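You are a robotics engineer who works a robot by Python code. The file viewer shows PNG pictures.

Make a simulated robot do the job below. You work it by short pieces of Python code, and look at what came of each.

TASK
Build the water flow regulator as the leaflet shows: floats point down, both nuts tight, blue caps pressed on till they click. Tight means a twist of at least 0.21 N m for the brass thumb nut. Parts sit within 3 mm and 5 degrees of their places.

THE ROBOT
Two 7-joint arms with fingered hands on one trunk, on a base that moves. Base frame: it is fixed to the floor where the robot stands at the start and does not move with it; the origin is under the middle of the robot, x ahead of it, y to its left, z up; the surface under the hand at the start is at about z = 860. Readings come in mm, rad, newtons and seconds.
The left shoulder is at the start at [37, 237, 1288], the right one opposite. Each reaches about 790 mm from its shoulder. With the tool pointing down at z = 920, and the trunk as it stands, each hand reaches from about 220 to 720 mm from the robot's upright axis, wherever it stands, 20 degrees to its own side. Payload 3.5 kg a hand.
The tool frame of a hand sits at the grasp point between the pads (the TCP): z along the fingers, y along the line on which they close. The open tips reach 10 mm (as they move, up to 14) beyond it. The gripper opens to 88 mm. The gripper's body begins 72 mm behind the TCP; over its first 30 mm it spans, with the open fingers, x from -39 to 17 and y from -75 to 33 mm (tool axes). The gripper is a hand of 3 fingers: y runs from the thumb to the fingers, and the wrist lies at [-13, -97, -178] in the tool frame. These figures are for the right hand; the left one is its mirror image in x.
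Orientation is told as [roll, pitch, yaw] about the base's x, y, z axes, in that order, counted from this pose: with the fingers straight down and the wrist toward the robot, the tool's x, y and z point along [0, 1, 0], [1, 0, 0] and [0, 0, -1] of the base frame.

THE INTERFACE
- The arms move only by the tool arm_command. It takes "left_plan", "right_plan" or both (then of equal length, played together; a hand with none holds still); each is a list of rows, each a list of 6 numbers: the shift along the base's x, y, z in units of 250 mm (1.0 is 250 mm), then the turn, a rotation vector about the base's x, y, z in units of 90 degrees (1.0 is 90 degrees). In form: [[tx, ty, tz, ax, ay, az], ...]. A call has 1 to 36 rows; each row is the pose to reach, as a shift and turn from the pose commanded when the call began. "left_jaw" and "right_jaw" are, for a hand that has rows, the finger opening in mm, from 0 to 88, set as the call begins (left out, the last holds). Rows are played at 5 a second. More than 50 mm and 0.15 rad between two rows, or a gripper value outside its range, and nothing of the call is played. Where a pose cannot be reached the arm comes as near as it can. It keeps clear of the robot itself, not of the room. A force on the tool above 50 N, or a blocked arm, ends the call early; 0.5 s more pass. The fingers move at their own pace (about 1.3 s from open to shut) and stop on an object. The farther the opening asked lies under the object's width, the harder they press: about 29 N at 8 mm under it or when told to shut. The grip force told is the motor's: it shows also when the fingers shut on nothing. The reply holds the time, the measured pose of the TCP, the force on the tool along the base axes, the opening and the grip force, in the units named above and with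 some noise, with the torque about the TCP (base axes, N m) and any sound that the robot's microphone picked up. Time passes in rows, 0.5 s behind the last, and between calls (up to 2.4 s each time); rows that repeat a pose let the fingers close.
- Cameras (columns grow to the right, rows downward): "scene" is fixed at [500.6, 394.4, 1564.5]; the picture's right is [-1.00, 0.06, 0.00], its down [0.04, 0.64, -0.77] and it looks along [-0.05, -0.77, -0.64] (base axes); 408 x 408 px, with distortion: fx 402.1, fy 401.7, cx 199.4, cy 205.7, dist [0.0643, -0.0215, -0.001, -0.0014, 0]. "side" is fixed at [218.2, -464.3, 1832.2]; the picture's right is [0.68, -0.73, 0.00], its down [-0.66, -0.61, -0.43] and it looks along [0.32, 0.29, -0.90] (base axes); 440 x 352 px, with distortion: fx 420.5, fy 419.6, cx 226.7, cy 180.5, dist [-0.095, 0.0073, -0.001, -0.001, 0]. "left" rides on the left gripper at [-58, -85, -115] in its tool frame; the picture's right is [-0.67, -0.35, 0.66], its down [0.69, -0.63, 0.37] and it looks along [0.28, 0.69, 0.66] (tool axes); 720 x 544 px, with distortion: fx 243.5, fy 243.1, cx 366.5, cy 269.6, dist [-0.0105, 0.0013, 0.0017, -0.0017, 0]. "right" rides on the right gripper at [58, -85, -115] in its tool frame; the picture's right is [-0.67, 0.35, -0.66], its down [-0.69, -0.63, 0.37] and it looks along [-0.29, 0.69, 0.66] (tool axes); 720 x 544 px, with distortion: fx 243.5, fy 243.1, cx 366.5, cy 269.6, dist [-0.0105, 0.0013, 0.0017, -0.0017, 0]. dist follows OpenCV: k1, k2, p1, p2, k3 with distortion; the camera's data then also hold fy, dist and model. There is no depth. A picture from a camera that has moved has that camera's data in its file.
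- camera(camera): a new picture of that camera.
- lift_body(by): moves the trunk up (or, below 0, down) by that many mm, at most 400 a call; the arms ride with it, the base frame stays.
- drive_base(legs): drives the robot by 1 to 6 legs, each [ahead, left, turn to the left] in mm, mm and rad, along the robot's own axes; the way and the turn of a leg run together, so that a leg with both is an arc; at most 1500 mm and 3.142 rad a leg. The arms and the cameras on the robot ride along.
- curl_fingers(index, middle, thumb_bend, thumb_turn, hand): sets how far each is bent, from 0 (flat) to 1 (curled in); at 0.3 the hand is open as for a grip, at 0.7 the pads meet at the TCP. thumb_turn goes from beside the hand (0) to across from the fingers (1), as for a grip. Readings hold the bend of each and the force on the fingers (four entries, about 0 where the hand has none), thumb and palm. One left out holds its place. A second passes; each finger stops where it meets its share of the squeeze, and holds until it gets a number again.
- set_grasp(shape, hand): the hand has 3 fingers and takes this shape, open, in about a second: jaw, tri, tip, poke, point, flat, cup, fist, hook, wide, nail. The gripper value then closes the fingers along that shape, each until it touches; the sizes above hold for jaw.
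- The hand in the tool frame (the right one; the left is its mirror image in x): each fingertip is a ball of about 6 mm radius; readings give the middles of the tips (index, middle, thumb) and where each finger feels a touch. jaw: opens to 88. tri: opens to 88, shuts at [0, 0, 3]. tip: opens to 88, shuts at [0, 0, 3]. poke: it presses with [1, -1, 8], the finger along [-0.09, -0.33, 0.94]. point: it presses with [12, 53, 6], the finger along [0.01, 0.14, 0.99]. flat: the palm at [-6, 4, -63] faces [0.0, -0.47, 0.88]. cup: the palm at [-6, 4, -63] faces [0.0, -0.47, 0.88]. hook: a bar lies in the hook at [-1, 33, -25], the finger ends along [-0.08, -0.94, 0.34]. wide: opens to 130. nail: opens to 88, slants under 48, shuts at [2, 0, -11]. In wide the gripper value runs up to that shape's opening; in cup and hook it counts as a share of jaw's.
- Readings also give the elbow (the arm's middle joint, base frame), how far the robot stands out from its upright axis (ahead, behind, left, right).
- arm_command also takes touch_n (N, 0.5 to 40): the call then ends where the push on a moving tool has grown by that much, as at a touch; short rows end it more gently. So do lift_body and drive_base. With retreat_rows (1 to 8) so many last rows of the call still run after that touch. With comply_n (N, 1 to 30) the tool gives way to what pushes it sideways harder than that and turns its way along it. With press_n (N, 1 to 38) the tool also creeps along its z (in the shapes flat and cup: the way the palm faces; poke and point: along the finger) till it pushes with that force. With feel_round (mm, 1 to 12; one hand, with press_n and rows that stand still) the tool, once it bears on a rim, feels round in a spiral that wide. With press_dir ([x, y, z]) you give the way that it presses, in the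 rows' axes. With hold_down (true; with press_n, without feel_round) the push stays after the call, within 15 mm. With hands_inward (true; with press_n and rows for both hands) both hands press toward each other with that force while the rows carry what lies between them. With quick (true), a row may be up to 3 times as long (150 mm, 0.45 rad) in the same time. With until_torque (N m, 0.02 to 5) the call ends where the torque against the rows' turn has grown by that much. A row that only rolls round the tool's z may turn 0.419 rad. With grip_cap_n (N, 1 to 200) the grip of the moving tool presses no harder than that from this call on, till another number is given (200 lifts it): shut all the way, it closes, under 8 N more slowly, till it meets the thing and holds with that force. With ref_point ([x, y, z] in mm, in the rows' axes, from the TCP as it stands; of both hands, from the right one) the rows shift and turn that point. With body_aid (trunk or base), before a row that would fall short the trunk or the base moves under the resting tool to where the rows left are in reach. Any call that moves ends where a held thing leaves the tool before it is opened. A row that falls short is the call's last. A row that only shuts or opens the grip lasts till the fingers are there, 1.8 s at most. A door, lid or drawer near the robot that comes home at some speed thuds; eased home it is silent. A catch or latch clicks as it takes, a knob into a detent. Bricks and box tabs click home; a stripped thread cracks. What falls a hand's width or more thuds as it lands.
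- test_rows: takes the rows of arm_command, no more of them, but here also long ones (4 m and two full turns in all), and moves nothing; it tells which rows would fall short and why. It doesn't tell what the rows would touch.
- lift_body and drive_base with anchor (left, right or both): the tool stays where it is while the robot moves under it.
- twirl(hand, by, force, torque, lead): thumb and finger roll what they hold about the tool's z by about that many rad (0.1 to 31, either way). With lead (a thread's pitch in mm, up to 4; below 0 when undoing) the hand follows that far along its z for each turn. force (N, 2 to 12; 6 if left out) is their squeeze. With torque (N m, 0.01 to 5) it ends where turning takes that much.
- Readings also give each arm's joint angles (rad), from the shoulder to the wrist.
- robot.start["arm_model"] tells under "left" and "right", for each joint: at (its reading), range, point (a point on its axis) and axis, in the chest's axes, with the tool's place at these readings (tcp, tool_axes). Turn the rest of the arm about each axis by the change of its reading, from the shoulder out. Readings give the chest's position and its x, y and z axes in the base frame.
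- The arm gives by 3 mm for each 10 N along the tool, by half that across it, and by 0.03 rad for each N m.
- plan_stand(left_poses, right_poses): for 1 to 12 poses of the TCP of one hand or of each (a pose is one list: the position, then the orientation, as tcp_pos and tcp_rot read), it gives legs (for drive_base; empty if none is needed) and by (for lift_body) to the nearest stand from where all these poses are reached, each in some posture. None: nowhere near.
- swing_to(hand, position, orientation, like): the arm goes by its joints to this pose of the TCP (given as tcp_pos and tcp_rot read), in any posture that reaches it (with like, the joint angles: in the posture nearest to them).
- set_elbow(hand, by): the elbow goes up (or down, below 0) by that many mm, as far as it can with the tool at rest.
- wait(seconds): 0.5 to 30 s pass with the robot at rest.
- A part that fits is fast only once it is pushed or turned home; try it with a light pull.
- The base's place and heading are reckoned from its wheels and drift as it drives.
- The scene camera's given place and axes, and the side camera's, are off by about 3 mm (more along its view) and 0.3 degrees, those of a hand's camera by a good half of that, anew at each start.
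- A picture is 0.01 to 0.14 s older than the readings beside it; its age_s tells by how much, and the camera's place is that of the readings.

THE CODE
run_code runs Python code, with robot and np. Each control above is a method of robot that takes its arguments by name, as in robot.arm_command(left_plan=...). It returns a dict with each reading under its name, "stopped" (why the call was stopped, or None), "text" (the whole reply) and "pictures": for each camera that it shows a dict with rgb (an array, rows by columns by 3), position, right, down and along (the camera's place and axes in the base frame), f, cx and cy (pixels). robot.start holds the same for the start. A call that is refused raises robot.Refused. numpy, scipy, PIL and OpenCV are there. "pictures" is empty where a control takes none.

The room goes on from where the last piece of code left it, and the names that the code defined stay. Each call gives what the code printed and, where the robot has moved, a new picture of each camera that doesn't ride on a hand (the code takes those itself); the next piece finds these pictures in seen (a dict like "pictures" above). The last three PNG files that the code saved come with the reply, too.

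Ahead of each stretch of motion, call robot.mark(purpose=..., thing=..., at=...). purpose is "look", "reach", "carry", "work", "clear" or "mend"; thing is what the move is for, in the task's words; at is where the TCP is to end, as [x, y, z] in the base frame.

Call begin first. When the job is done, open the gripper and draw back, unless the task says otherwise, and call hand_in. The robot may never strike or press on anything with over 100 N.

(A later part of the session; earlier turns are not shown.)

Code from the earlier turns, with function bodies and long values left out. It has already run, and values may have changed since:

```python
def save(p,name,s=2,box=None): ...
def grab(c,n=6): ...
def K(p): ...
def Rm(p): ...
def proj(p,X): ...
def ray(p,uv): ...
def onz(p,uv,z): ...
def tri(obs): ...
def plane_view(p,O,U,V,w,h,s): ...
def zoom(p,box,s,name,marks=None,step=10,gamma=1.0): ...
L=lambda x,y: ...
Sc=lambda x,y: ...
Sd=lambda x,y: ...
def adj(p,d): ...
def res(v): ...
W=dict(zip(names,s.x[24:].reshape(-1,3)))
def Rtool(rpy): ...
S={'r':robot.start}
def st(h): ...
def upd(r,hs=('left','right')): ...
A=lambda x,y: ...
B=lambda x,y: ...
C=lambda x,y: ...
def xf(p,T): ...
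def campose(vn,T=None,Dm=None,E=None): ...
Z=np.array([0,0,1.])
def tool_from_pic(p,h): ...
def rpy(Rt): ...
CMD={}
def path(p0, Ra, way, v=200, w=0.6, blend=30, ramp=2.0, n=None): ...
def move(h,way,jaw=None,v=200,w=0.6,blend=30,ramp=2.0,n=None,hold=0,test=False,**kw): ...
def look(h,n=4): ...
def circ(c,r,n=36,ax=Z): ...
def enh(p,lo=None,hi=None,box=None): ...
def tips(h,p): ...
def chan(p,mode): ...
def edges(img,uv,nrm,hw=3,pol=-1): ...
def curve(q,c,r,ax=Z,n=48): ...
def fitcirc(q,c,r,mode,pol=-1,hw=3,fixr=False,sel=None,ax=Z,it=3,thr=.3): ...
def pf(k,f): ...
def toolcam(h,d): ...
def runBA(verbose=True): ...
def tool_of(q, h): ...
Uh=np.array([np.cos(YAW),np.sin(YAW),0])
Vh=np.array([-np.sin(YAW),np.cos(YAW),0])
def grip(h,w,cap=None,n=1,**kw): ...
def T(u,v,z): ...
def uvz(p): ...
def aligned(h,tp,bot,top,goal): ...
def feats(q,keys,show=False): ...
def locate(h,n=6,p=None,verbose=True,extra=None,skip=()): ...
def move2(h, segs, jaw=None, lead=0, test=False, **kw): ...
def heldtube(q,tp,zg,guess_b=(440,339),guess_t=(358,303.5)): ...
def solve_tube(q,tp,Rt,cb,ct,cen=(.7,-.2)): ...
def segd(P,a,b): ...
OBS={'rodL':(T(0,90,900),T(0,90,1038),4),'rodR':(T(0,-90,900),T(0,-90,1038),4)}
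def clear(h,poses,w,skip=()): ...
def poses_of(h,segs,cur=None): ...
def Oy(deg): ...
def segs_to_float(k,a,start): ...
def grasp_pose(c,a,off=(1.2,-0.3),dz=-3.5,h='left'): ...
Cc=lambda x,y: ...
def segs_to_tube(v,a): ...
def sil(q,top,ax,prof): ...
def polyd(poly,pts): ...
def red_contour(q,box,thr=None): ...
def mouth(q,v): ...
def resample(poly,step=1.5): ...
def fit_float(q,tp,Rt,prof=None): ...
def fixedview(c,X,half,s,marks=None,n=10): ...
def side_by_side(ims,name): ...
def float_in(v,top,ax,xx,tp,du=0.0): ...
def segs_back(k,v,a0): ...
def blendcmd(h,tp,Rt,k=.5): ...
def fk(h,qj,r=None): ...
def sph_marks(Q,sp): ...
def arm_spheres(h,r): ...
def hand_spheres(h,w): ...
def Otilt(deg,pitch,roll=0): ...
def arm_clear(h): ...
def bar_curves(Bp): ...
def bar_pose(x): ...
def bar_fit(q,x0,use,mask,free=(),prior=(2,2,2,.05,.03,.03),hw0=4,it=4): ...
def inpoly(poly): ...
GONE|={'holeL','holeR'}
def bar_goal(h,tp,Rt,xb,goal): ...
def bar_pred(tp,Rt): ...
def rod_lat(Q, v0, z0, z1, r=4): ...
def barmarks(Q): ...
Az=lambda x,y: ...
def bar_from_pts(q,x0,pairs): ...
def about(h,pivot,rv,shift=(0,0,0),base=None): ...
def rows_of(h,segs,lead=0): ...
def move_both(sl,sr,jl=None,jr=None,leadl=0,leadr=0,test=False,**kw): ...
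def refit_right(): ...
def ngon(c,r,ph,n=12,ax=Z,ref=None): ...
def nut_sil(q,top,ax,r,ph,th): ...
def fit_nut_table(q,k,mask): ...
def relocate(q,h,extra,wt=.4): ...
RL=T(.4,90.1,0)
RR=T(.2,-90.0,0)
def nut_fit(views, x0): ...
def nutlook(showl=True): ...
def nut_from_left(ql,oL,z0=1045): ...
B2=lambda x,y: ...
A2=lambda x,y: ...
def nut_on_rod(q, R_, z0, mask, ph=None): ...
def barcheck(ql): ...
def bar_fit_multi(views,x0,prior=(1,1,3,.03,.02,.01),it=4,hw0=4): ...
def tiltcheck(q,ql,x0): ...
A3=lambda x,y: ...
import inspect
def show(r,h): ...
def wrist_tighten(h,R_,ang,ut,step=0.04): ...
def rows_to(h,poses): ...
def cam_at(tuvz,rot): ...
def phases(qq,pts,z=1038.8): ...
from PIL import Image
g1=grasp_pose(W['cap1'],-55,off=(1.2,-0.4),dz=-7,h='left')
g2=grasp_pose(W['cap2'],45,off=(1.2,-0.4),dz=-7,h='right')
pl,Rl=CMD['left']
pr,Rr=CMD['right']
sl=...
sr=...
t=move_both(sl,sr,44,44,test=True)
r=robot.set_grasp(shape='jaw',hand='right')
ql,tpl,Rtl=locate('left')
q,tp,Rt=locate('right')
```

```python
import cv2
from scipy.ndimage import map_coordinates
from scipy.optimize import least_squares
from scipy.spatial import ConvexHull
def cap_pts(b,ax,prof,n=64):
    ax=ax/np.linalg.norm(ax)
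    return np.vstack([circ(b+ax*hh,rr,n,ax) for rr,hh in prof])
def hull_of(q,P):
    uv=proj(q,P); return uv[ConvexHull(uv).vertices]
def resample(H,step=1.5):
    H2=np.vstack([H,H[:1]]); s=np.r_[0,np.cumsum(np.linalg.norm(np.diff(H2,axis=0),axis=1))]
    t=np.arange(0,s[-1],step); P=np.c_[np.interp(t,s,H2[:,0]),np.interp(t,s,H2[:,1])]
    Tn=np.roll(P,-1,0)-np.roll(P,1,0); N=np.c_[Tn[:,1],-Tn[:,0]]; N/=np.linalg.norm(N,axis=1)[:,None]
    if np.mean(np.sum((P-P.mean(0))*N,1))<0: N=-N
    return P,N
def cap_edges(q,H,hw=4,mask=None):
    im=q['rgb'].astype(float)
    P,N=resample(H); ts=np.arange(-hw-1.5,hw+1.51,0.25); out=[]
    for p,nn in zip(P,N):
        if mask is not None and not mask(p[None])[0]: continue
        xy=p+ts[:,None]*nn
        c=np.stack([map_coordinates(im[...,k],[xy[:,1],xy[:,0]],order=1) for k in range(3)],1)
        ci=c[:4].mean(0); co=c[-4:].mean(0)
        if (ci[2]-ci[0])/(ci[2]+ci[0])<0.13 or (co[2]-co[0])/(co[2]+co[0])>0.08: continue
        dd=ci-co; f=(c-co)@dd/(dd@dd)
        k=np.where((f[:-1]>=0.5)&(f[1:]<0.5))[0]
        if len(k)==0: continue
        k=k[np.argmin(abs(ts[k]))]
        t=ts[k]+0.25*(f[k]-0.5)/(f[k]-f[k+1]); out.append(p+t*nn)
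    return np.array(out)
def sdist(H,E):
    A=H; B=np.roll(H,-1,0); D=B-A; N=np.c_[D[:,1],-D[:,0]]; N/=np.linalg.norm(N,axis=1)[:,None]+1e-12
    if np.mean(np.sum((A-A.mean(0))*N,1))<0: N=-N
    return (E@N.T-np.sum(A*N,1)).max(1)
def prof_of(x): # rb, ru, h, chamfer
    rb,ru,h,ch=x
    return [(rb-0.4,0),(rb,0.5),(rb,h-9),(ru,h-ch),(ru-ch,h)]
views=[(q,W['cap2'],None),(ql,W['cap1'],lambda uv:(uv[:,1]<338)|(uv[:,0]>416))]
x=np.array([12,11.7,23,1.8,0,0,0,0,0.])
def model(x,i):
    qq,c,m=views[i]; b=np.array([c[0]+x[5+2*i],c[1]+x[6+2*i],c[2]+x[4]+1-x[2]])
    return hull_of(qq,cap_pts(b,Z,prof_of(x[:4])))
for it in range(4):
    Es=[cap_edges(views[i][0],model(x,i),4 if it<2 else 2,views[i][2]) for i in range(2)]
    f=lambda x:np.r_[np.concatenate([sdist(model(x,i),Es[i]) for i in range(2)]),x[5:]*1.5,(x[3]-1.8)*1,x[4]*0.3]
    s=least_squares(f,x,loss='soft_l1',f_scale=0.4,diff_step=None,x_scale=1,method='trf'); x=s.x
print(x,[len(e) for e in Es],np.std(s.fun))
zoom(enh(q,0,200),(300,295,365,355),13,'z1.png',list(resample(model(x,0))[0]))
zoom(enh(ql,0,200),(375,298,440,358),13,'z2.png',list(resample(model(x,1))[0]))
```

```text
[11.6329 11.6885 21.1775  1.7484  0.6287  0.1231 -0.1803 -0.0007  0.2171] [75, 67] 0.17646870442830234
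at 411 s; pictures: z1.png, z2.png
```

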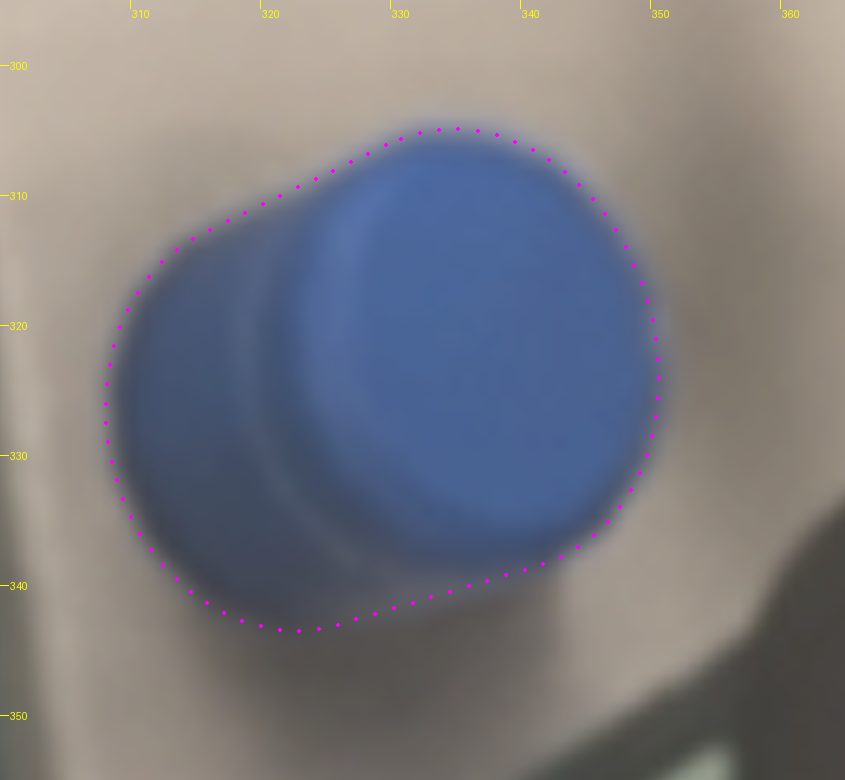

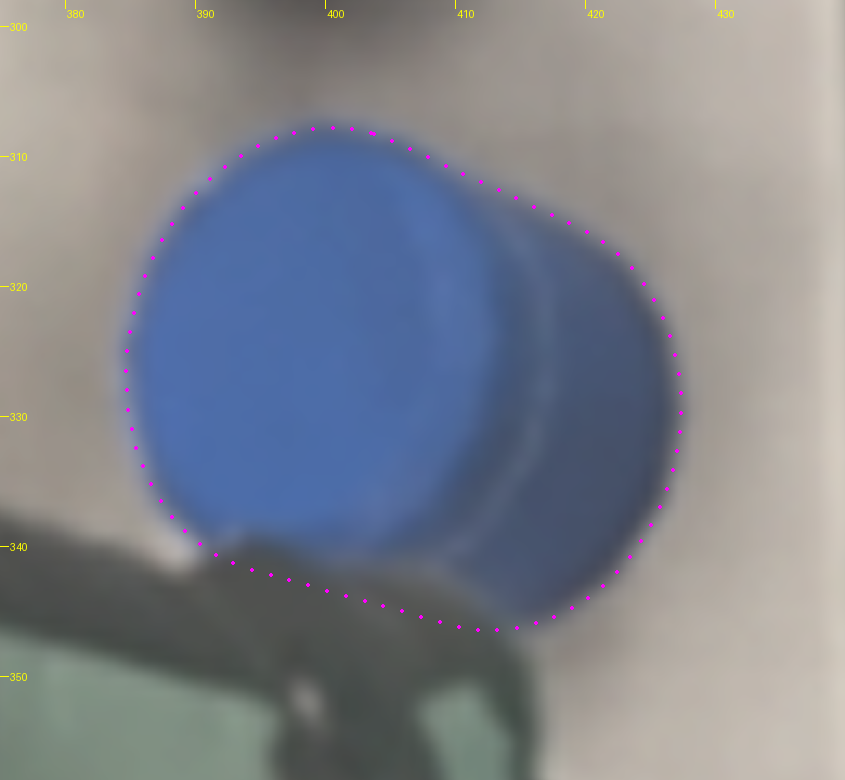

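```python
CAPP=prof_of([11.65,11.68,21.2,1.75]); CAPH=21.2
print({k:uvz(W[k]).round(1) for k in W if 'ring' in k or 'peg' in k})
blendcmd('left',tpl,Rtl,0.8); blendcmd('right',tp,Rt,0.8)
g1=grasp_pose(W['cap1'],-55,off=(1.0,-0.4),dz=-6.5,h='left')
g2=grasp_pose(W['cap2'],45,off=(1.0,-0.4),dz=-6.0,h='right')
robot.mark(purpose='reach',thing='blue caps',at=g1.tolist())
import io,contextlib
def quiet(f,*a,**k):
    with contextlib.redirect_stdout(io.StringIO()): return f(*a,**k)
quiet(move_both,[([(g1,Oy(-55))],dict(n=4))],[([(g2,Oy(45))],dict(n=4))],38,38)
r=S['r']; print(r['stopped'], r['left_ft_force'], r['right_ft_force'],r['left_gripper_width'],r['right_gripper_width'])
def cap_fit(q,b0,ax0=Z,mask=None,ptilt=0.02,pz=None,ppos=5.0,verbose=True,hw0=5):
    x=np.zeros(5)
    def md(x):
        ax=ax0+x[3]*Uh+x[4]*Vh; ax=ax/np.linalg.norm(ax)
        return b0+x[:3],ax
    for it in range(4):
        E=cap_edges(q,hull_of(q,cap_pts(*md(x),CAPP)),hw0 if it<2 else 2,mask)
        f=lambda x:np.r_[sdist(hull_of(q,cap_pts(*md(x),CAPP)),E),x[3:]/ptilt*0.5,x[:2]/ppos*0.5,x[2]/(pz or ppos)*0.5]
        s=least_squares(f,x,loss='soft_l1',f_scale=0.4,x_scale=[1,1,1,.05,.05]); x=s.x
    b,ax=md(x)
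    if verbose: print('cap bottom',uvz(b).round(2),'top',uvz(b+ax*CAPH).round(2),'tilt deg',np.degrees(x[3:]).round(1),'n',len(E),'rms %.2f'%np.std(s.fun[:len(E)]))
    return b,ax,E
ql,tpl,Rtl=locate('left'); q,tp,Rt=locate('right')
b1,a1,E1=cap_fit(ql,W['cap1']-Z*19.6,ptilt=0.002,pz=0.5); b2,a2,E2=cap_fit(q,W['cap2']-Z*19.6,ptilt=0.002,pz=0.5)
print(Rtl.T@(b1+Z*10-tpl), Rt.T@(b2+Z*10-tp))
zoom(enh(q,0,200),(300,260,400,360),8,'z1.png',list(E2))
zoom(enh(ql,0,200),(330,260,430,360),8,'z2.png',list(E1))
```

```text
{'ring1': array([ -0. ,  40.1, 912.8]), 'ring2': array([ -0. ,   0. , 912.9]), 'ring3': array([  0. , -40.1, 912.6])}
None [0.5, 1.3, 0.3] [-1.0, -0.6, -0.4] 36.5 37.9
 loc ['scr_fl', 'cap1'] d [-0.5017  2.2414 -2.908   0.0004  0.0002  0.0019] maxres 0.54
 tool uvz [ 98.12 202.95 883.97] [-0.0001 -0.0029 -1.1985] | cmd [ 98.87 199.69 881.64] [ 0.      0.     -1.1988] | read [ 98.98 197.49 879.9 ] elbow [-206.  405. 1087.]
 loc [] d [0. 0. 0. 0. 0. 0.] maxres 0.00
 tool uvz [  92.08 -223.47  882.33] [-0.0027 -0.0009  0.5419] | cmd [  94.27 -223.22  881.02] [0.     0.     0.5465] | read [  93.94 -224.29  882.5 ] elbow [-199. -446. 1153.]
cap bottom [ 98.99 200.52 869.62] top [ 98.99 200.52 890.82] tilt deg [0. 0.] n 89 rms 0.45
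cap bottom [  94.41 -226.53  866.68] top [  94.41 -226.52  887.88] tilt deg [-0.  0.] n 77 rms 0.66
[-0.6836  2.4851  4.3581] [-3.8005 -0.507   5.6666]
at 413 s; pictures: scene, side, z1.png, z2.png
```

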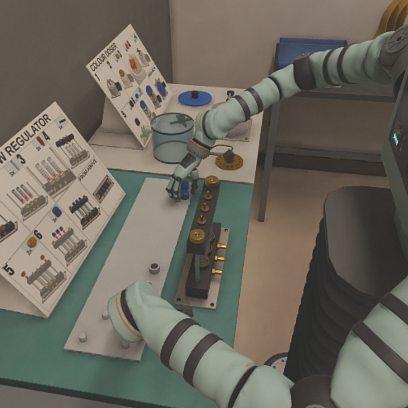

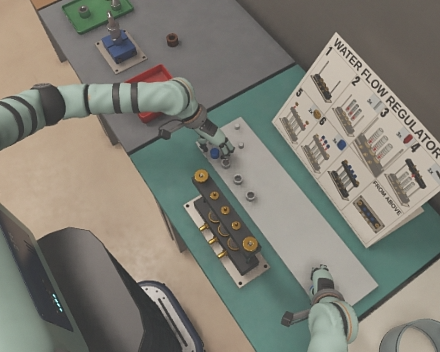

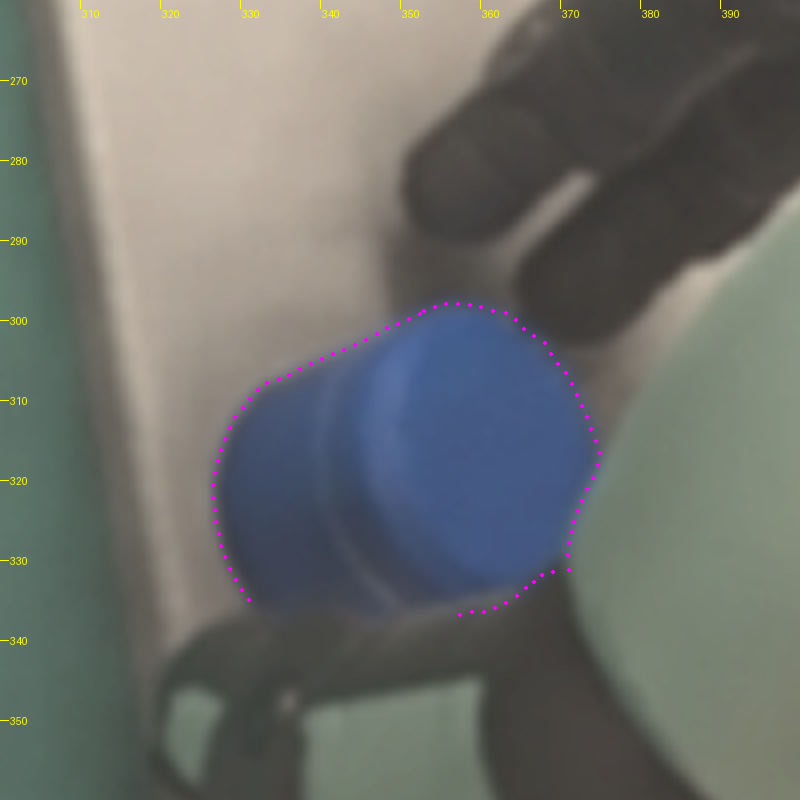

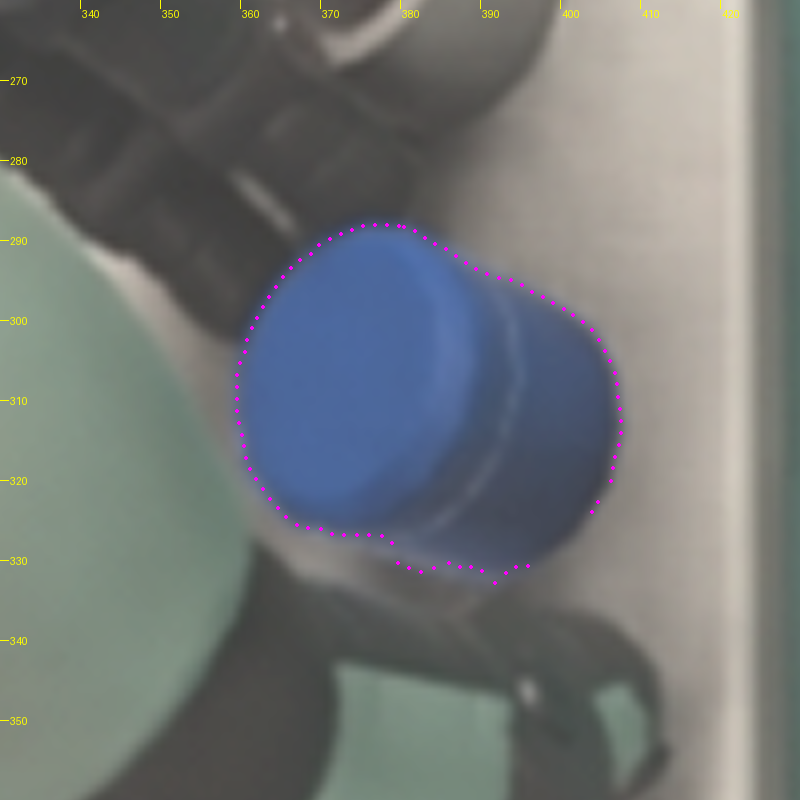

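```python
b2,a2,E2=cap_fit(q,W['cap2']-Z*19.6,ptilt=0.002,pz=0.5,mask=lambda uv:(uv[:,1]<317)|(uv[:,0]<345)); o2=Rt.T@(b2+Z*10-tp); print(o2)
dl=Rtl@np.array([-1.2,2.0,0]); dl[2]=-0.5
dr=Rt@np.array([(o2[0]+1.2)*0.7,(o2[1]+0.4)*0.7,0]); dr[2]=-1.0
r=robot.arm_command(left_plan=[[*(dl/250),0,0,0]]*4,right_plan=[[*(dr/250),0,0,0]]*4,left_jaw=12,right_jaw=12,grip_cap_n=16)
S['r']=r
show(r,'left');show(r,'right')
GONE|={'cap1','cap2'}
ql,tpl,Rtl=locate('left'); q,tp,Rt=locate('right')
zoom(enh(q,0,200),(300,260,400,360),8,'z1.png')
zoom(enh(ql,0,200),(330,260,430,360),8,'z2.png')
```

```text
cap bottom [  92.43 -227.32  869.27] top [  92.43 -227.32  890.47] tilt deg [0. 0.] n 55 rms 0.16
[-2.9771 -2.4667  3.0699]
time: 413.9
left_tcp_pos: [592.5, -76.4, 880.4]
left_tcp_rot: [0.001, -0.001, -1.202]
left_ft_force: [0.0, 0.5, -0.1]
left_mean force: [0.28, 0.37, 0.24]
left_ft_torque: [0.01, 0.01, 0.0]
left_gripper_width: 19.7
left_gripper_force: 11.1
left_shape: jaw
left_bend: [0.61, 0.64, 0.62, 1.0]
left_finger forces: [7.0, 1.6, 0.1, 0.0, 8.4, 0.0]
left_fingertips: [[-4.7, 16.6, 2.9], [8.4, 14.0, 1.6], [-0.7, -14.3, 1.9]]
left_touch: [[-4.3, 11.9, 2.7], [6.5, 10.1, 2.1], [-0.4, -10.6, 2.1]]
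left joints allow a turn about the tool's z of: [1.396, -2.967]
stops so far: 1, the hardest at 67 N
time: 413.9
right_tcp_pos: [487.6, -486.9, 881.4]
right_tcp_rot: [-0.002, -0.002, 0.542]
right_ft_force: [-0.8, 0.4, 0.6]
right_mean force: [-0.1, 0.29, -0.16]
right_ft_torque: [0.05, 0.0, 0.02]
right_gripper_width: 17.3
right_gripper_force: 15.6
right_shape: jaw
right_bend: [0.64, 0.62, 0.62, 1.0]
right_finger forces: [9.4, 5.3, 0.1, 0.0, 13.3, 0.0]
right_fingertips: [[3.4, 13.2, 3.0], [-8.2, 14.6, 3.4], [0.5, -13.2, 2.3]]
right_touch: [[2.6, 9.9, 2.9], [-8.5, 10.7, 3.0], [-1.2, -9.6, 0.1]]
right joints allow a turn about the tool's z of: [2.967, -1.571]
stops so far: 1, the hardest at 67 N
 loc ['scr_fl'] d [ 0.0012  1.1011  0.2772  0.0005  0.0001 -0.0002] maxres 0.06
 tool uvz [ 98.63 196.74 880.59] [ 0.0018  0.0016 -1.1983] | cmd [ 98.87 199.69 881.64] [ 0.      0.     -1.1988] | read [ 98.37 195.79 880.4 ] elbow [-208.  404. 1089.]
 loc ['scr_fr'] d [ 1.6035 -1.1164  0.1201 -0.0004 -0.0006 -0.0005] maxres 0.07
 tool uvz [  93.77 -226.28  882.06] [-0.0024 -0.0028  0.5401] | cmd [  94.27 -223.22  881.02] [0.     0.     0.5465] | read [  93.58 -227.87  881.4 ] elbow [-198. -448. 1158.]
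at 414 s; pictures: scene, side, z1.png, z2.png
```

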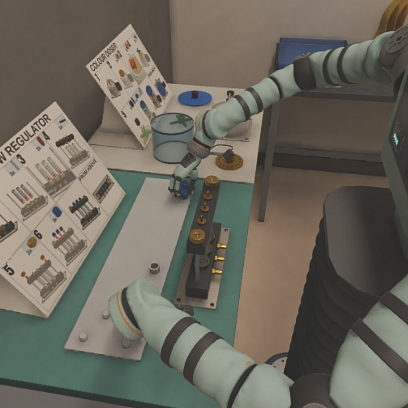

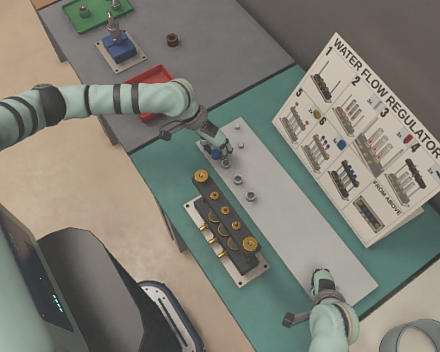

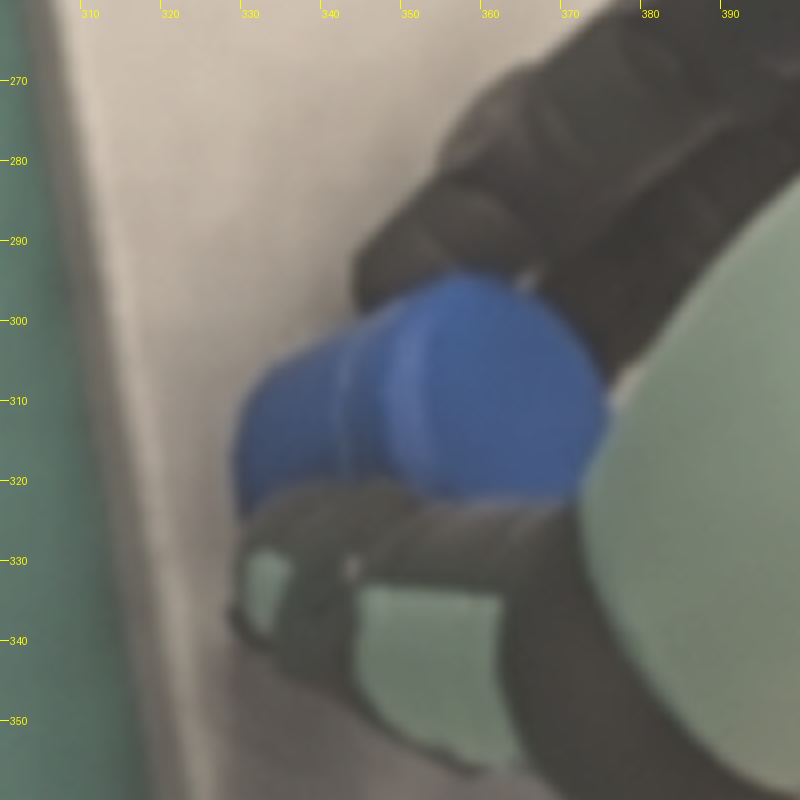

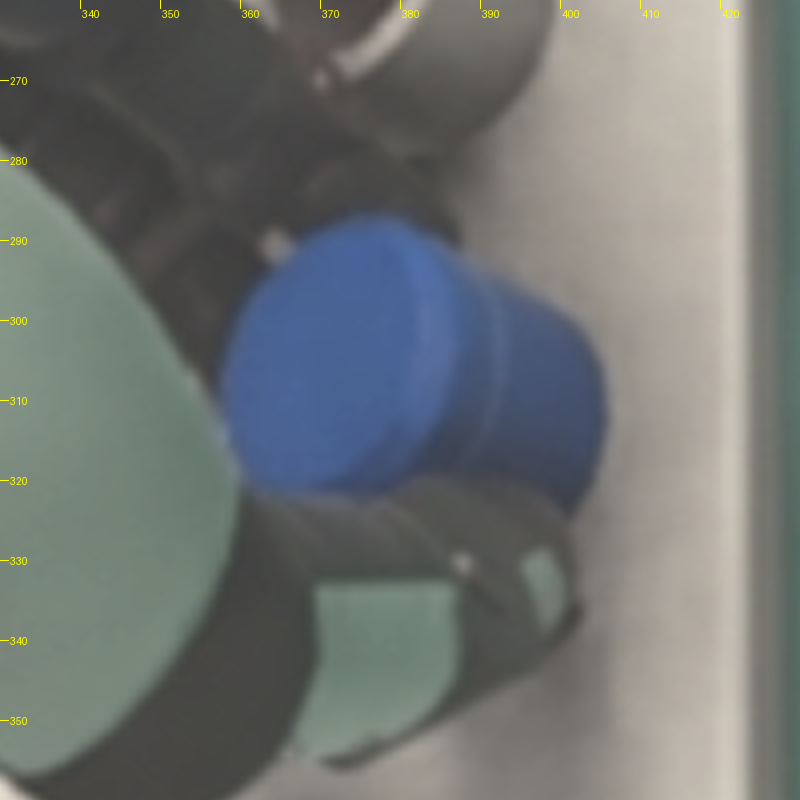

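```python
CMD['left']=(CMD['left'][0]+dl,CMD['left'][1]); CMD['right']=(CMD['right'][0]+dr,CMD['right'][1])
mR=lambda uv:(uv[:,1]<318)&(uv[:,0]<374)|(uv[:,0]<331)&(uv[:,1]<324)
mL=lambda uv:(uv[:,1]<318)&(uv[:,0]>360)|(uv[:,1]<308)|(uv[:,0]>402)&(uv[:,1]<323)
b1,a1,E1=cap_fit(ql,tpl-Z*13,ptilt=0.05,pz=2,mask=mL); b2,a2,E2=cap_fit(q,tp-Z*13,ptilt=0.05,pz=2,mask=mR)
HB={'left':Rtl.T@(b1-tpl),'right':Rt.T@(b2-tp)}; print(HB)
STEM={v:T(0.6,v-0.5,1041) for v in (-40,0,40)}
hR=STEM[0]+Z*7-Rtool(Oy(30))@HB['right']
pl=CMD['left'][0]; pr=CMD['right'][0]
sl=[([(pl+Z*45,Oy(-55)),(T(85,185,1030),Oy(-52)),(T(45,140,1075),Oy(-45))],dict(v=150,w=0.6,blend=30))]
sr=[([(pr+Z*45,Oy(45)),(T(80,-185,1040),Oy(42)),(T(25,-45,1082),Oy(32)),(hR+Z*10,Oy(30)),(hR,Oy(30))],dict(v=190,w=0.6,blend=25))]
OBS_=OBS
print(clear('left',poses_of('left',sl),24)); print(clear('right',poses_of('right',sr),24))
move_both(sl,sr,test=True)
print(uvz(hR))
```

```text
cap bottom [ 98.74 195.15 868.89] top [ 98.79 194.56 890.08] tilt deg [ 0.1 -1.6] n 56 rms 0.21
cap bottom [  95.17 -228.44  870.29] top [  95.16 -228.06  891.49] tilt deg [-0.  1.] n 44 rms 0.18
{'left': array([-0.8414,  1.3778, 11.6907]), 'right': array([-2.4866, -0.55  , 11.767 ])}
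{'rodL': (61.3, 39, 13), 'rodR': (209.2, 39, 17), 'tube-40': (169.3, 39, 13), 'tube0': (136.0, 39, 13), 'tube40': (106.6, 39, 13), 'bar': (59.2, 39, 13), 'stem-40': (164.0, 39, 15), 'stem0': (128.3, 39, 13), 'stem40': (94.4, 39, 13), 'nutL': (52.3, 39, 13)}
{'rodL': (67.1, 39, 13), 'rodR': (27.6, 28, 8), 'tube-40': (52.5, 39, 8), 'tube0': (45.1, 39, 8), 'tube40': (48.7, 39, 13), 'bar': (19.5, 39, 13), 'stem-40': (25.3, 34, 8), 'stem0': (14.2, 39, 8), 'stem40': (22.6, 39, 13), 'nutL': (57.2, 39, 13)}
13 every row is in reach
left fingertips at the last pose, as now bent (base frame): [[532.0, -136.0, 1071.0], [542.0, -127.0, 1072.0], [520.0, -108.0, 1072.0]]
right fingertips at the last pose, as now bent (base frame): [[462.0, -236.0, 1057.0], [467.0, -248.0, 1058.0], [438.0, -247.0, 1059.0]]
[  -0.167     1.9285 1059.767 ]
at 414 s; pictures: scene, side
```

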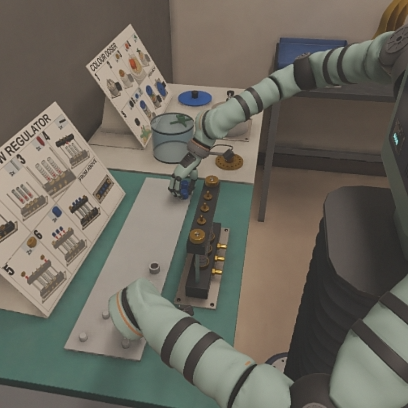

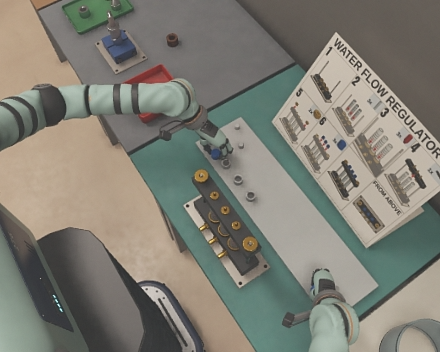

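```python
robot.mark(purpose='carry',thing='blue cap',at=hR.tolist())
quiet(move_both,sl,sr)
r=S['r']; print(r['stopped'], r['left_ft_force'], r['right_ft_force'],r['left_gripper_width'],r['right_gripper_width'],r['left_gripper_force'],r['right_gripper_force'])
ql,tpl,Rtl=locate('left'); q,tp,Rt=locate('right')
Image.fromarray(q['rgb']).resize((1080,816),Image.LANCZOS).save('r.png')
Image.fromarray(ql['rgb']).resize((1080,816),Image.LANCZOS).save('l.png')
```

```text
None [0.5, -0.7, 0.2] [0.9, 0.5, 0.5] 17.4 16.5 16.5 15.7
 loc ['scr_nl', 'scr_fl', 'scr_nr'] d [ 0.1624  1.5676 -0.7872  0.0002 -0.0013 -0.0016] maxres 0.18
 tool uvz [  43.87  141.38 1075.11] [-0.0001 -0.0033 -1.0254] | cmd [  45.  140. 1075.] [ 0.      0.     -1.0243] | read [  44.86  139.12 1074.3 ] elbow [-176.  443. 1176.]
 loc ['scr_nl', 'scr_nr'] d [ 0.1304 -1.3361  0.4171 -0.0031  0.      0.0004] maxres 0.13
 tool uvz [   0.59    1.14 1061.39] [0.0032 0.0026 0.286 ] | cmd [  -0.17    1.93 1059.77] [0.     0.     0.2847] | read [   0.38    0.15 1061.3 ] elbow [ -95. -347. 1234.]
at 417 s; pictures: scene, side, r.png, l.png
```

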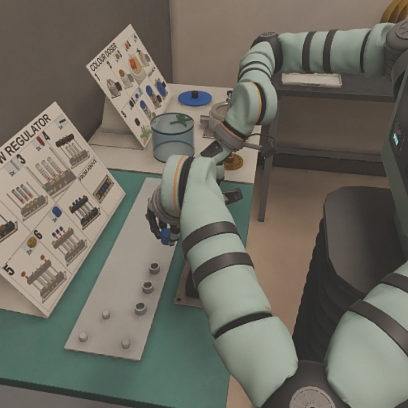

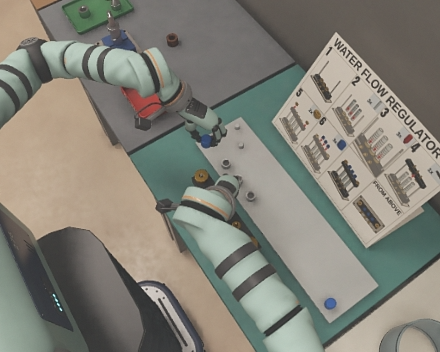

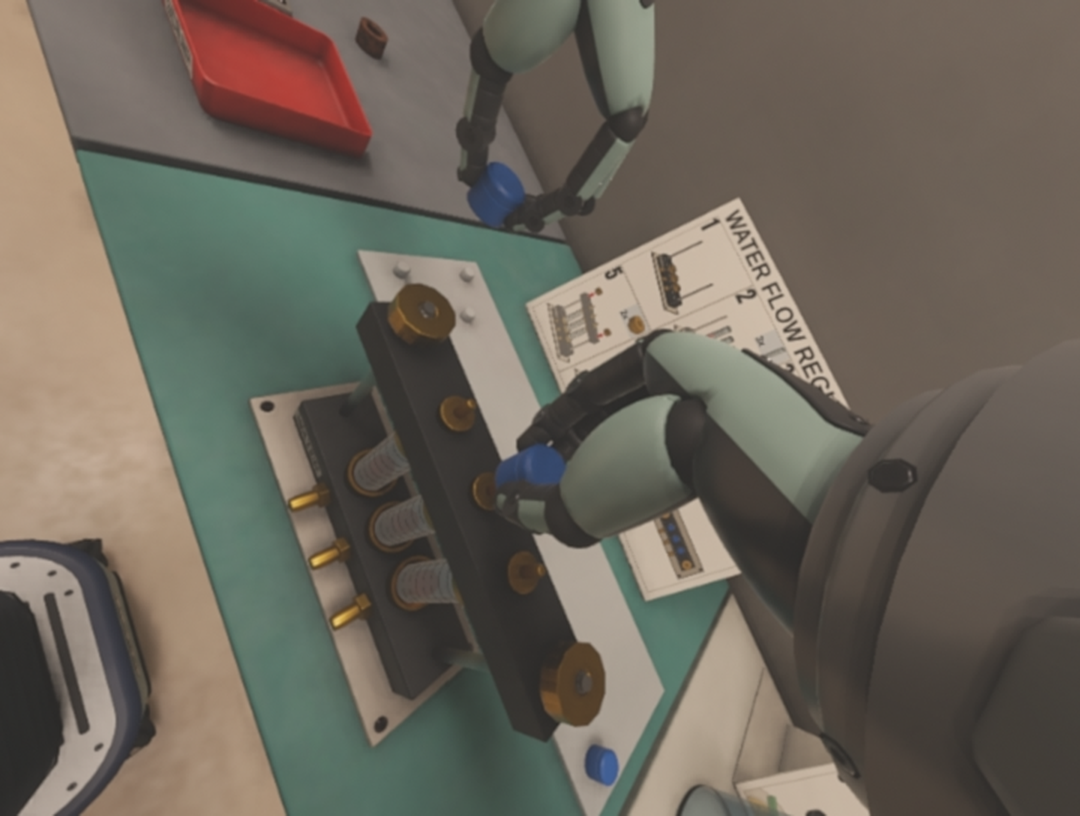

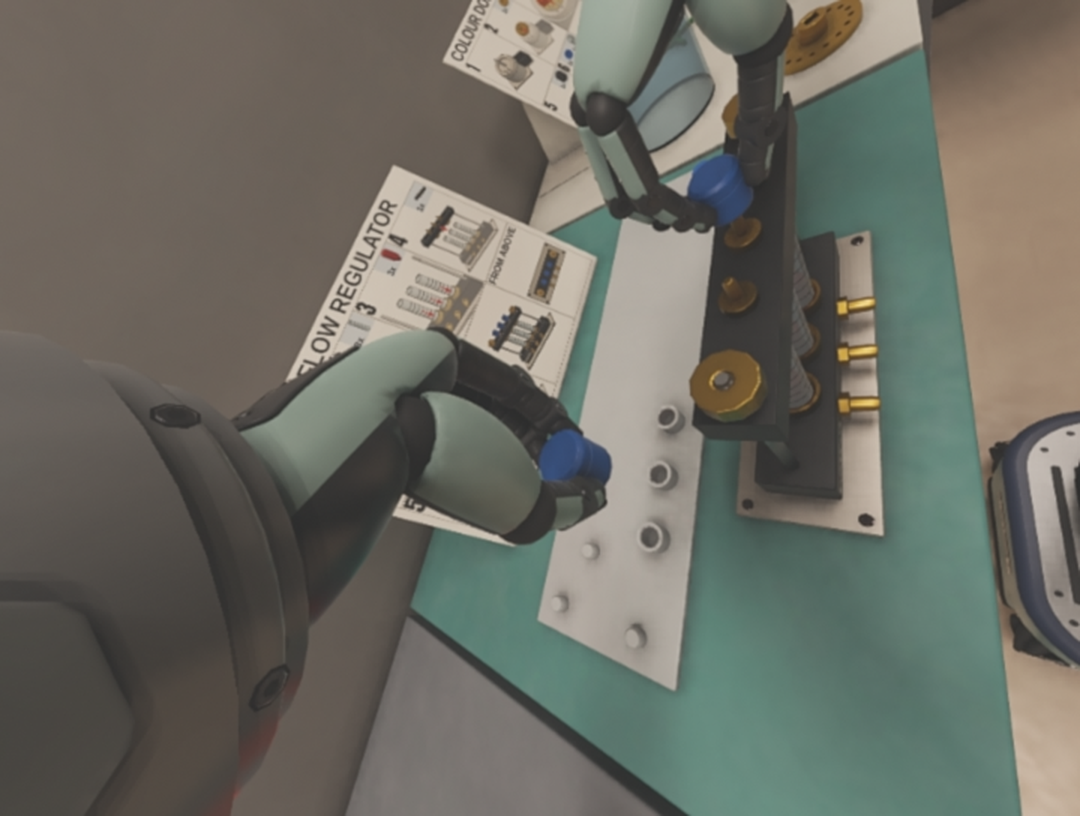

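```python
DZ=1029.6
def disc_marks(qq):
    m=[]
    for v in (-40,0,40):
        c=STEM[v].copy(); c[2]=DZ
        m+=list(proj(qq,circ(c,9.8,24))); m+=list(proj(qq,STEM[v]))
    for R_ in (RL,RR): m+=list(proj(qq,np.array([R_[0],R_[1],1042.])))
    return m
zoom(enh(q,0,190),(270,250,400,410),6,'z1.png',disc_marks(q))
zoom(enh(ql,0,190),(440,90,540,270),6,'z2.png',disc_marks(ql))
for qq in (q,ql):
    for v in (-40,0,40):
        c=STEM[v].copy(); c[2]=DZ
        try:
            o=fitcirc(qq,c,9.8,'brass'); print(v, uvz(o[0]).round(2), o[1:3] if len(o)>2 else o[1])
        except Exception as e: print(v,'err',e)
```

```text
-40 err 0
0 err 0
40 err 0
-40 err 0
0 err 0
40 err 0
at 417 s; pictures: z1.png, z2.png
```

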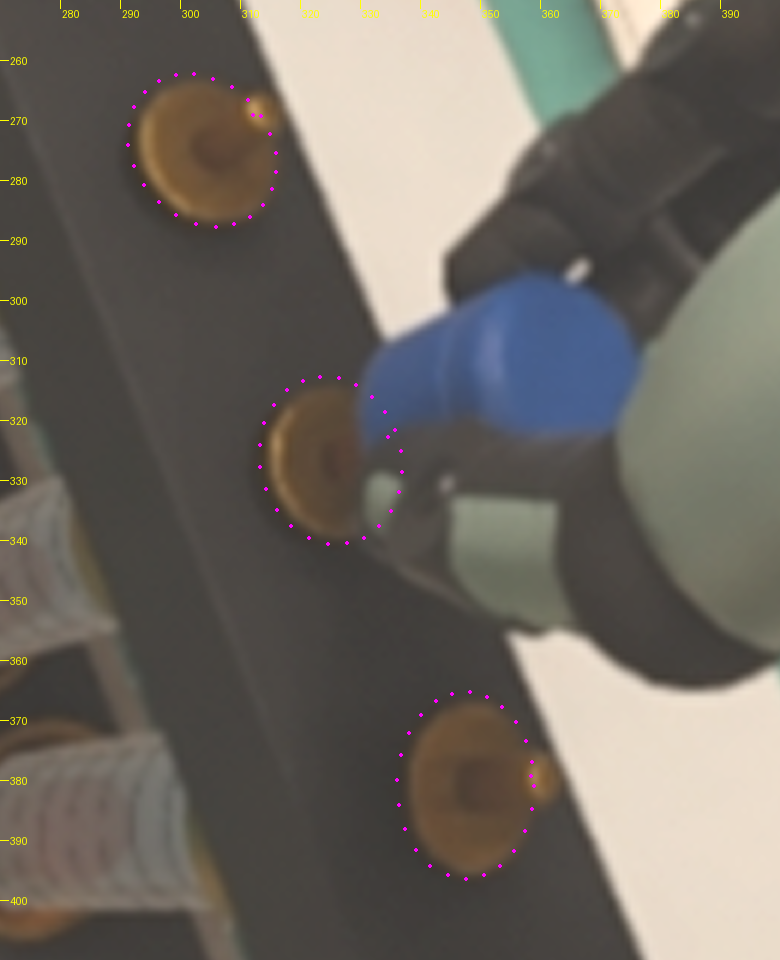

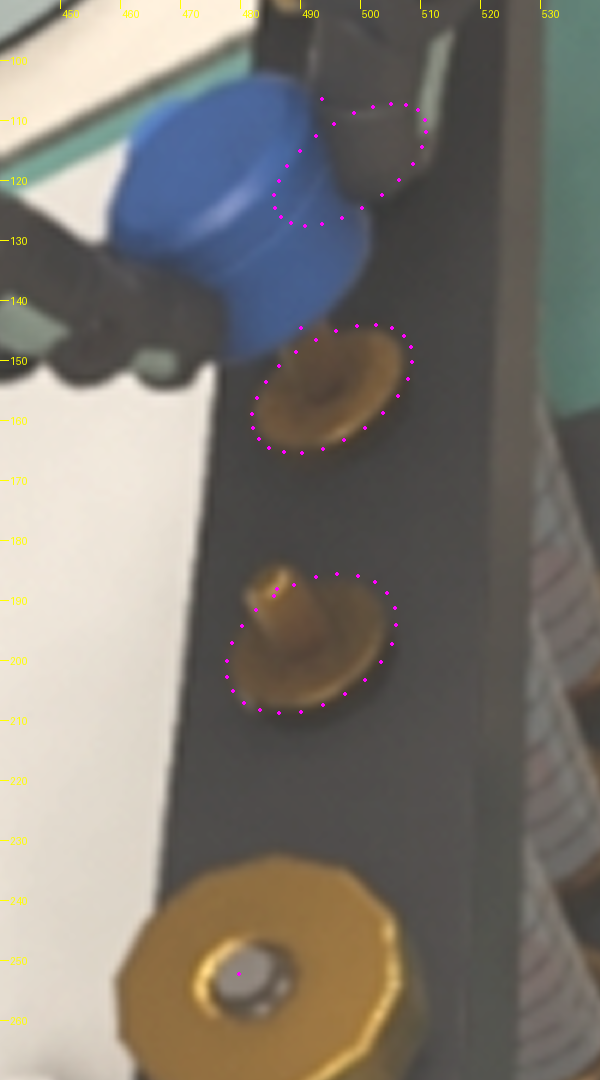

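```python
c=STEM[40].copy(); c[2]=DZ
o=fitcirc(q,c,9,'brass'); print({k:(v if np.size(v)<5 else np.shape(v)) for k,v in o.items()})
def disc_edges(qq,c,r=9.0,hw=2.5,mask=None):
    im=qq['rgb'].astype(float); f=(im[...,0]-im[...,2])
    H=proj(qq,circ(c,r,64)); P,N=resample(H,1.5); ts=np.arange(-hw-1,hw+1.01,0.25); out=[]
    for p,nn in zip(P,N):
        if mask is not None and not mask(p[None])[0]: continue
        xy=p+ts[:,None]*nn
        cc=np.stack([map_coordinates(im[...,k],[xy[:,1],xy[:,0]],order=1) for k in range(3)],1)
        ci=cc[:3].mean(0); co=cc[-3:].mean(0)
        if ci[0]-ci[2]<18 or abs(co[0]-co[2])>13 or co.mean()>90: continue
        g=cc[:,0]; gi=g[:8].max(); ff=(g-co[0])/(gi-co[0])
        k=np.where((ff[:-1]>=0.5)&(ff[1:]<0.5))[0]
        if len(k)==0: continue
        k=k[-1]; out.append(p+(ts[k]+0.25*(ff[k]-0.5)/(ff[k]-ff[k+1]))*nn)
    return np.array(out).reshape(-1,2)
def stems_fit(views,x0=(0.6,-0.5,DZ,9.0)):
    x=np.array(x0,float)
    for it in range(3):
        Es=[(qq,v,disc_edges(qq,T(x[0],v+x[1],x[2]),x[3])) for qq,vs in views for v in vs]
        def f(x): return np.r_[np.concatenate([sdist(hull_of(qq,circ(T(x[0],v+x[1],x[2]),x[3],64)),E) for qq,v,E in Es if len(E)]),(x[2]-DZ)*0.5]
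        s=least_squares(f,x,loss='soft_l1',f_scale=0.3); x=s.x
    print('stems u %.2f v %.2f z %.2f r %.2f'%tuple(x),[len(e[2]) for e in Es],'rms %.2f'%np.std(s.fun))
    return x
xs=stems_fit([(q,(-40,0,40)),(ql,(0,40))])
stems_fit([(q,(-40,0,40))]); stems_fit([(ql,(0,40))])
def cap_fit2(views,b0,ptilt=0.05):
    x=np.zeros(5)
    def md(x):
        ax=Z+x[3]*Uh+x[4]*Vh; return b0+x[:3],ax/np.linalg.norm(ax)
    for it in range(4):
        Es=[cap_edges(qq,hull_of(qq,cap_pts(*md(x),CAPP)),4 if it<2 else 2,m) for qq,m in views]
        f=lambda x:np.r_[np.concatenate([sdist(hull_of(qq,cap_pts(*md(x),CAPP)),E) for (qq,m),E in zip(views,Es) if len(E)]),x[3:]/ptilt*0.5,x[:3]*0.1]
        s=least_squares(f,x,loss='soft_l1',f_scale=0.3,x_scale=[1,1,1,.05,.05]); x=s.x
    b,ax=md(x)
    print('cap bottom',uvz(b).round(2),'top',uvz(b+ax*CAPH).round(2),'tilt deg',np.degrees(x[3:]).round(1),'n',[len(E) for E in Es],'rms %.2f'%np.std(s.fun[:-5]))
    return b,ax,Es
mO=lambda uv:~(((uv[:,0]<479)&(uv[:,1]>129))|((uv[:,0]>490)&(uv[:,1]<125)))
b2,a2,Es=cap_fit2([(q,mR),(ql,mO)],tp+Rt@HB['right'])
print('in tool',Rt.T@(b2-tp), Rt.T@a2)
zoom(enh(ql,0,190),(450,95,515,170),10,'z2.png',list(resample(hull_of(ql,cap_pts(b2,a2,CAPP)))[0]))
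zoom(enh(q,0,190),(310,285,385,345),10,'z1.png',list(resample(hull_of(q,cap_pts(b2,a2,CAPP)))[0]))
```

```text
{'c': array([ 460.8829, -205.5998, 1029.6   ]), 'r': np.float64(9.11927157449089), 'uv': array([304.8619, 275.2009]), 'rms': 0.10888001874392664, 'n': 48, 'e': (48, 2)}
stems u 1.15 v -0.91 z 1029.40 r 9.12 [47, 30, 44, 41, 44] rms 0.44
stems u 0.73 v -0.93 z 1030.08 r 9.08 [47, 30, 44] rms 0.35
stems u 0.80 v 0.02 z 1030.23 r 9.08 [41, 44] rms 0.44
cap bottom [   1.96   -2.06 1048.33] top [   3.55   -1.8  1069.47] tilt deg [4.3 0.7] n [43, 48] rms 0.30
in tool [-3.5012 -0.3833 13.0487] [-0.0237  0.0685 -0.9974]
at 417 s; pictures: z2.png, z1.png
```

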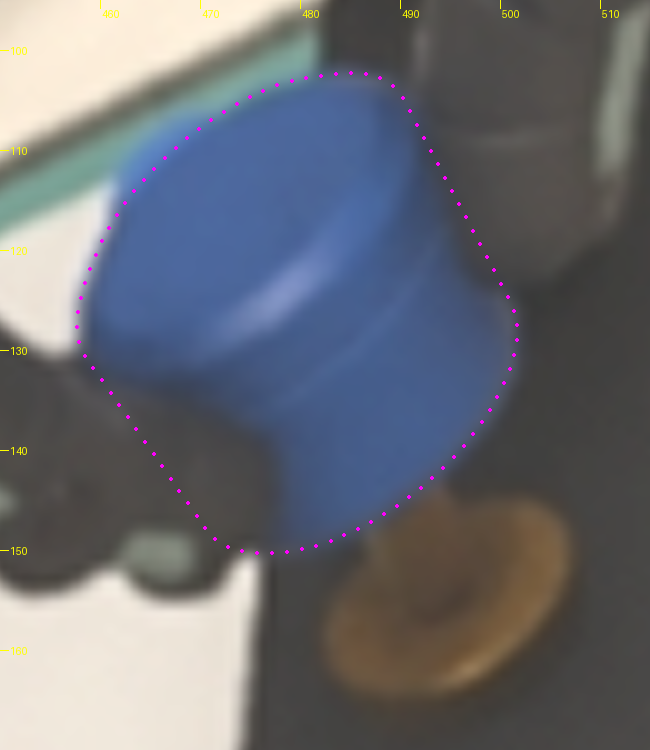

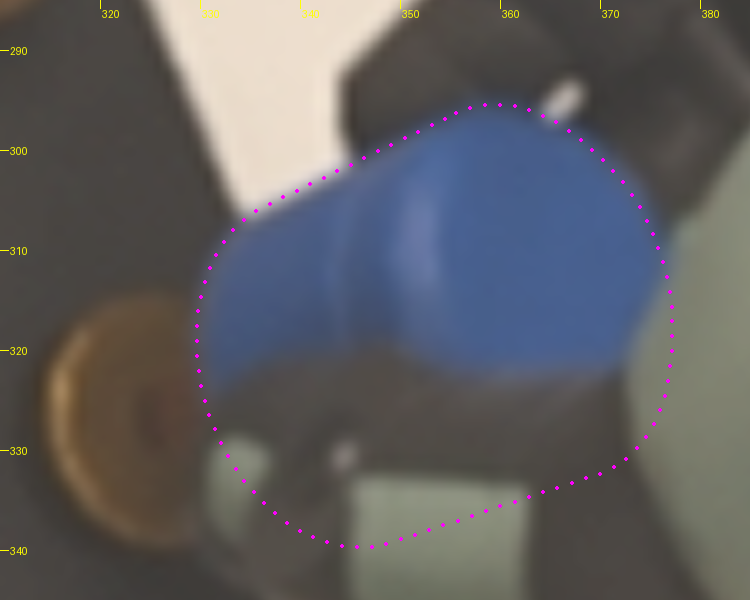

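```python
mO2=lambda uv: mO(uv)&~((uv[:,0]<474)&(uv[:,1]<115))
for pt in (0.1,0.03,0.002):
    b2,a2,Es=cap_fit2([(q,mR),(ql,mO2)],tp+Rt@HB['right'],pt)
b2,a2,Es=cap_fit2([(ql,mO2)],b2,0.1)
b2,a2,Es=cap_fit2([(q,mR)],b2,0.1)
b2,a2,Es=cap_fit2([(q,mR),(ql,mO2)],tp+Rt@HB['right'],0.1)
print(r['right_touch'], r['right_fingertips'])
zoom(enh(ql,0,190),(450,95,515,170),10,'z2.png',list(Es[1]))
zoom(enh(q,0,190),(310,285,385,345),10,'z1.png',list(Es[0]))
```

```text
cap bottom [   1.89   -2.08 1048.33] top [   3.65   -1.79 1069.45] tilt deg [4.8 0.8] n [43, 45] rms 0.30
cap bottom [   2.02   -2.05 1048.31] top [   3.5    -1.81 1069.46] tilt deg [4.  0.6] n [43, 45] rms 0.31
cap bottom [   2.65   -1.87 1048.36] top [   2.66   -1.87 1069.56] tilt deg [0. 0.] n [43, 46] rms 0.35
cap bottom [   1.48   -0.55 1049.25] top [   3.18   -0.75 1070.38] tilt deg [ 4.6 -0.5] n [47] rms 0.22
cap bottom [   0.17   -2.12 1051.34] top [   0.26   -1.98 1072.54] tilt deg [0.3 0.4] n [42] rms 0.24
cap bottom [   1.89   -2.08 1048.33] top [   3.65   -1.79 1069.45] tilt deg [4.8 0.8] n [43, 45] rms 0.30
[[3.0, 9.9, 3.1], [-9.2, 10.9, 3.3], [-1.0, -9.7, 2.6]] [[3.7, 11.2, 2.9], [-9.6, 15.2, 2.6], [0.5, -13.2, 2.3]]
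at 417 s; pictures: z2.png, z1.png
```

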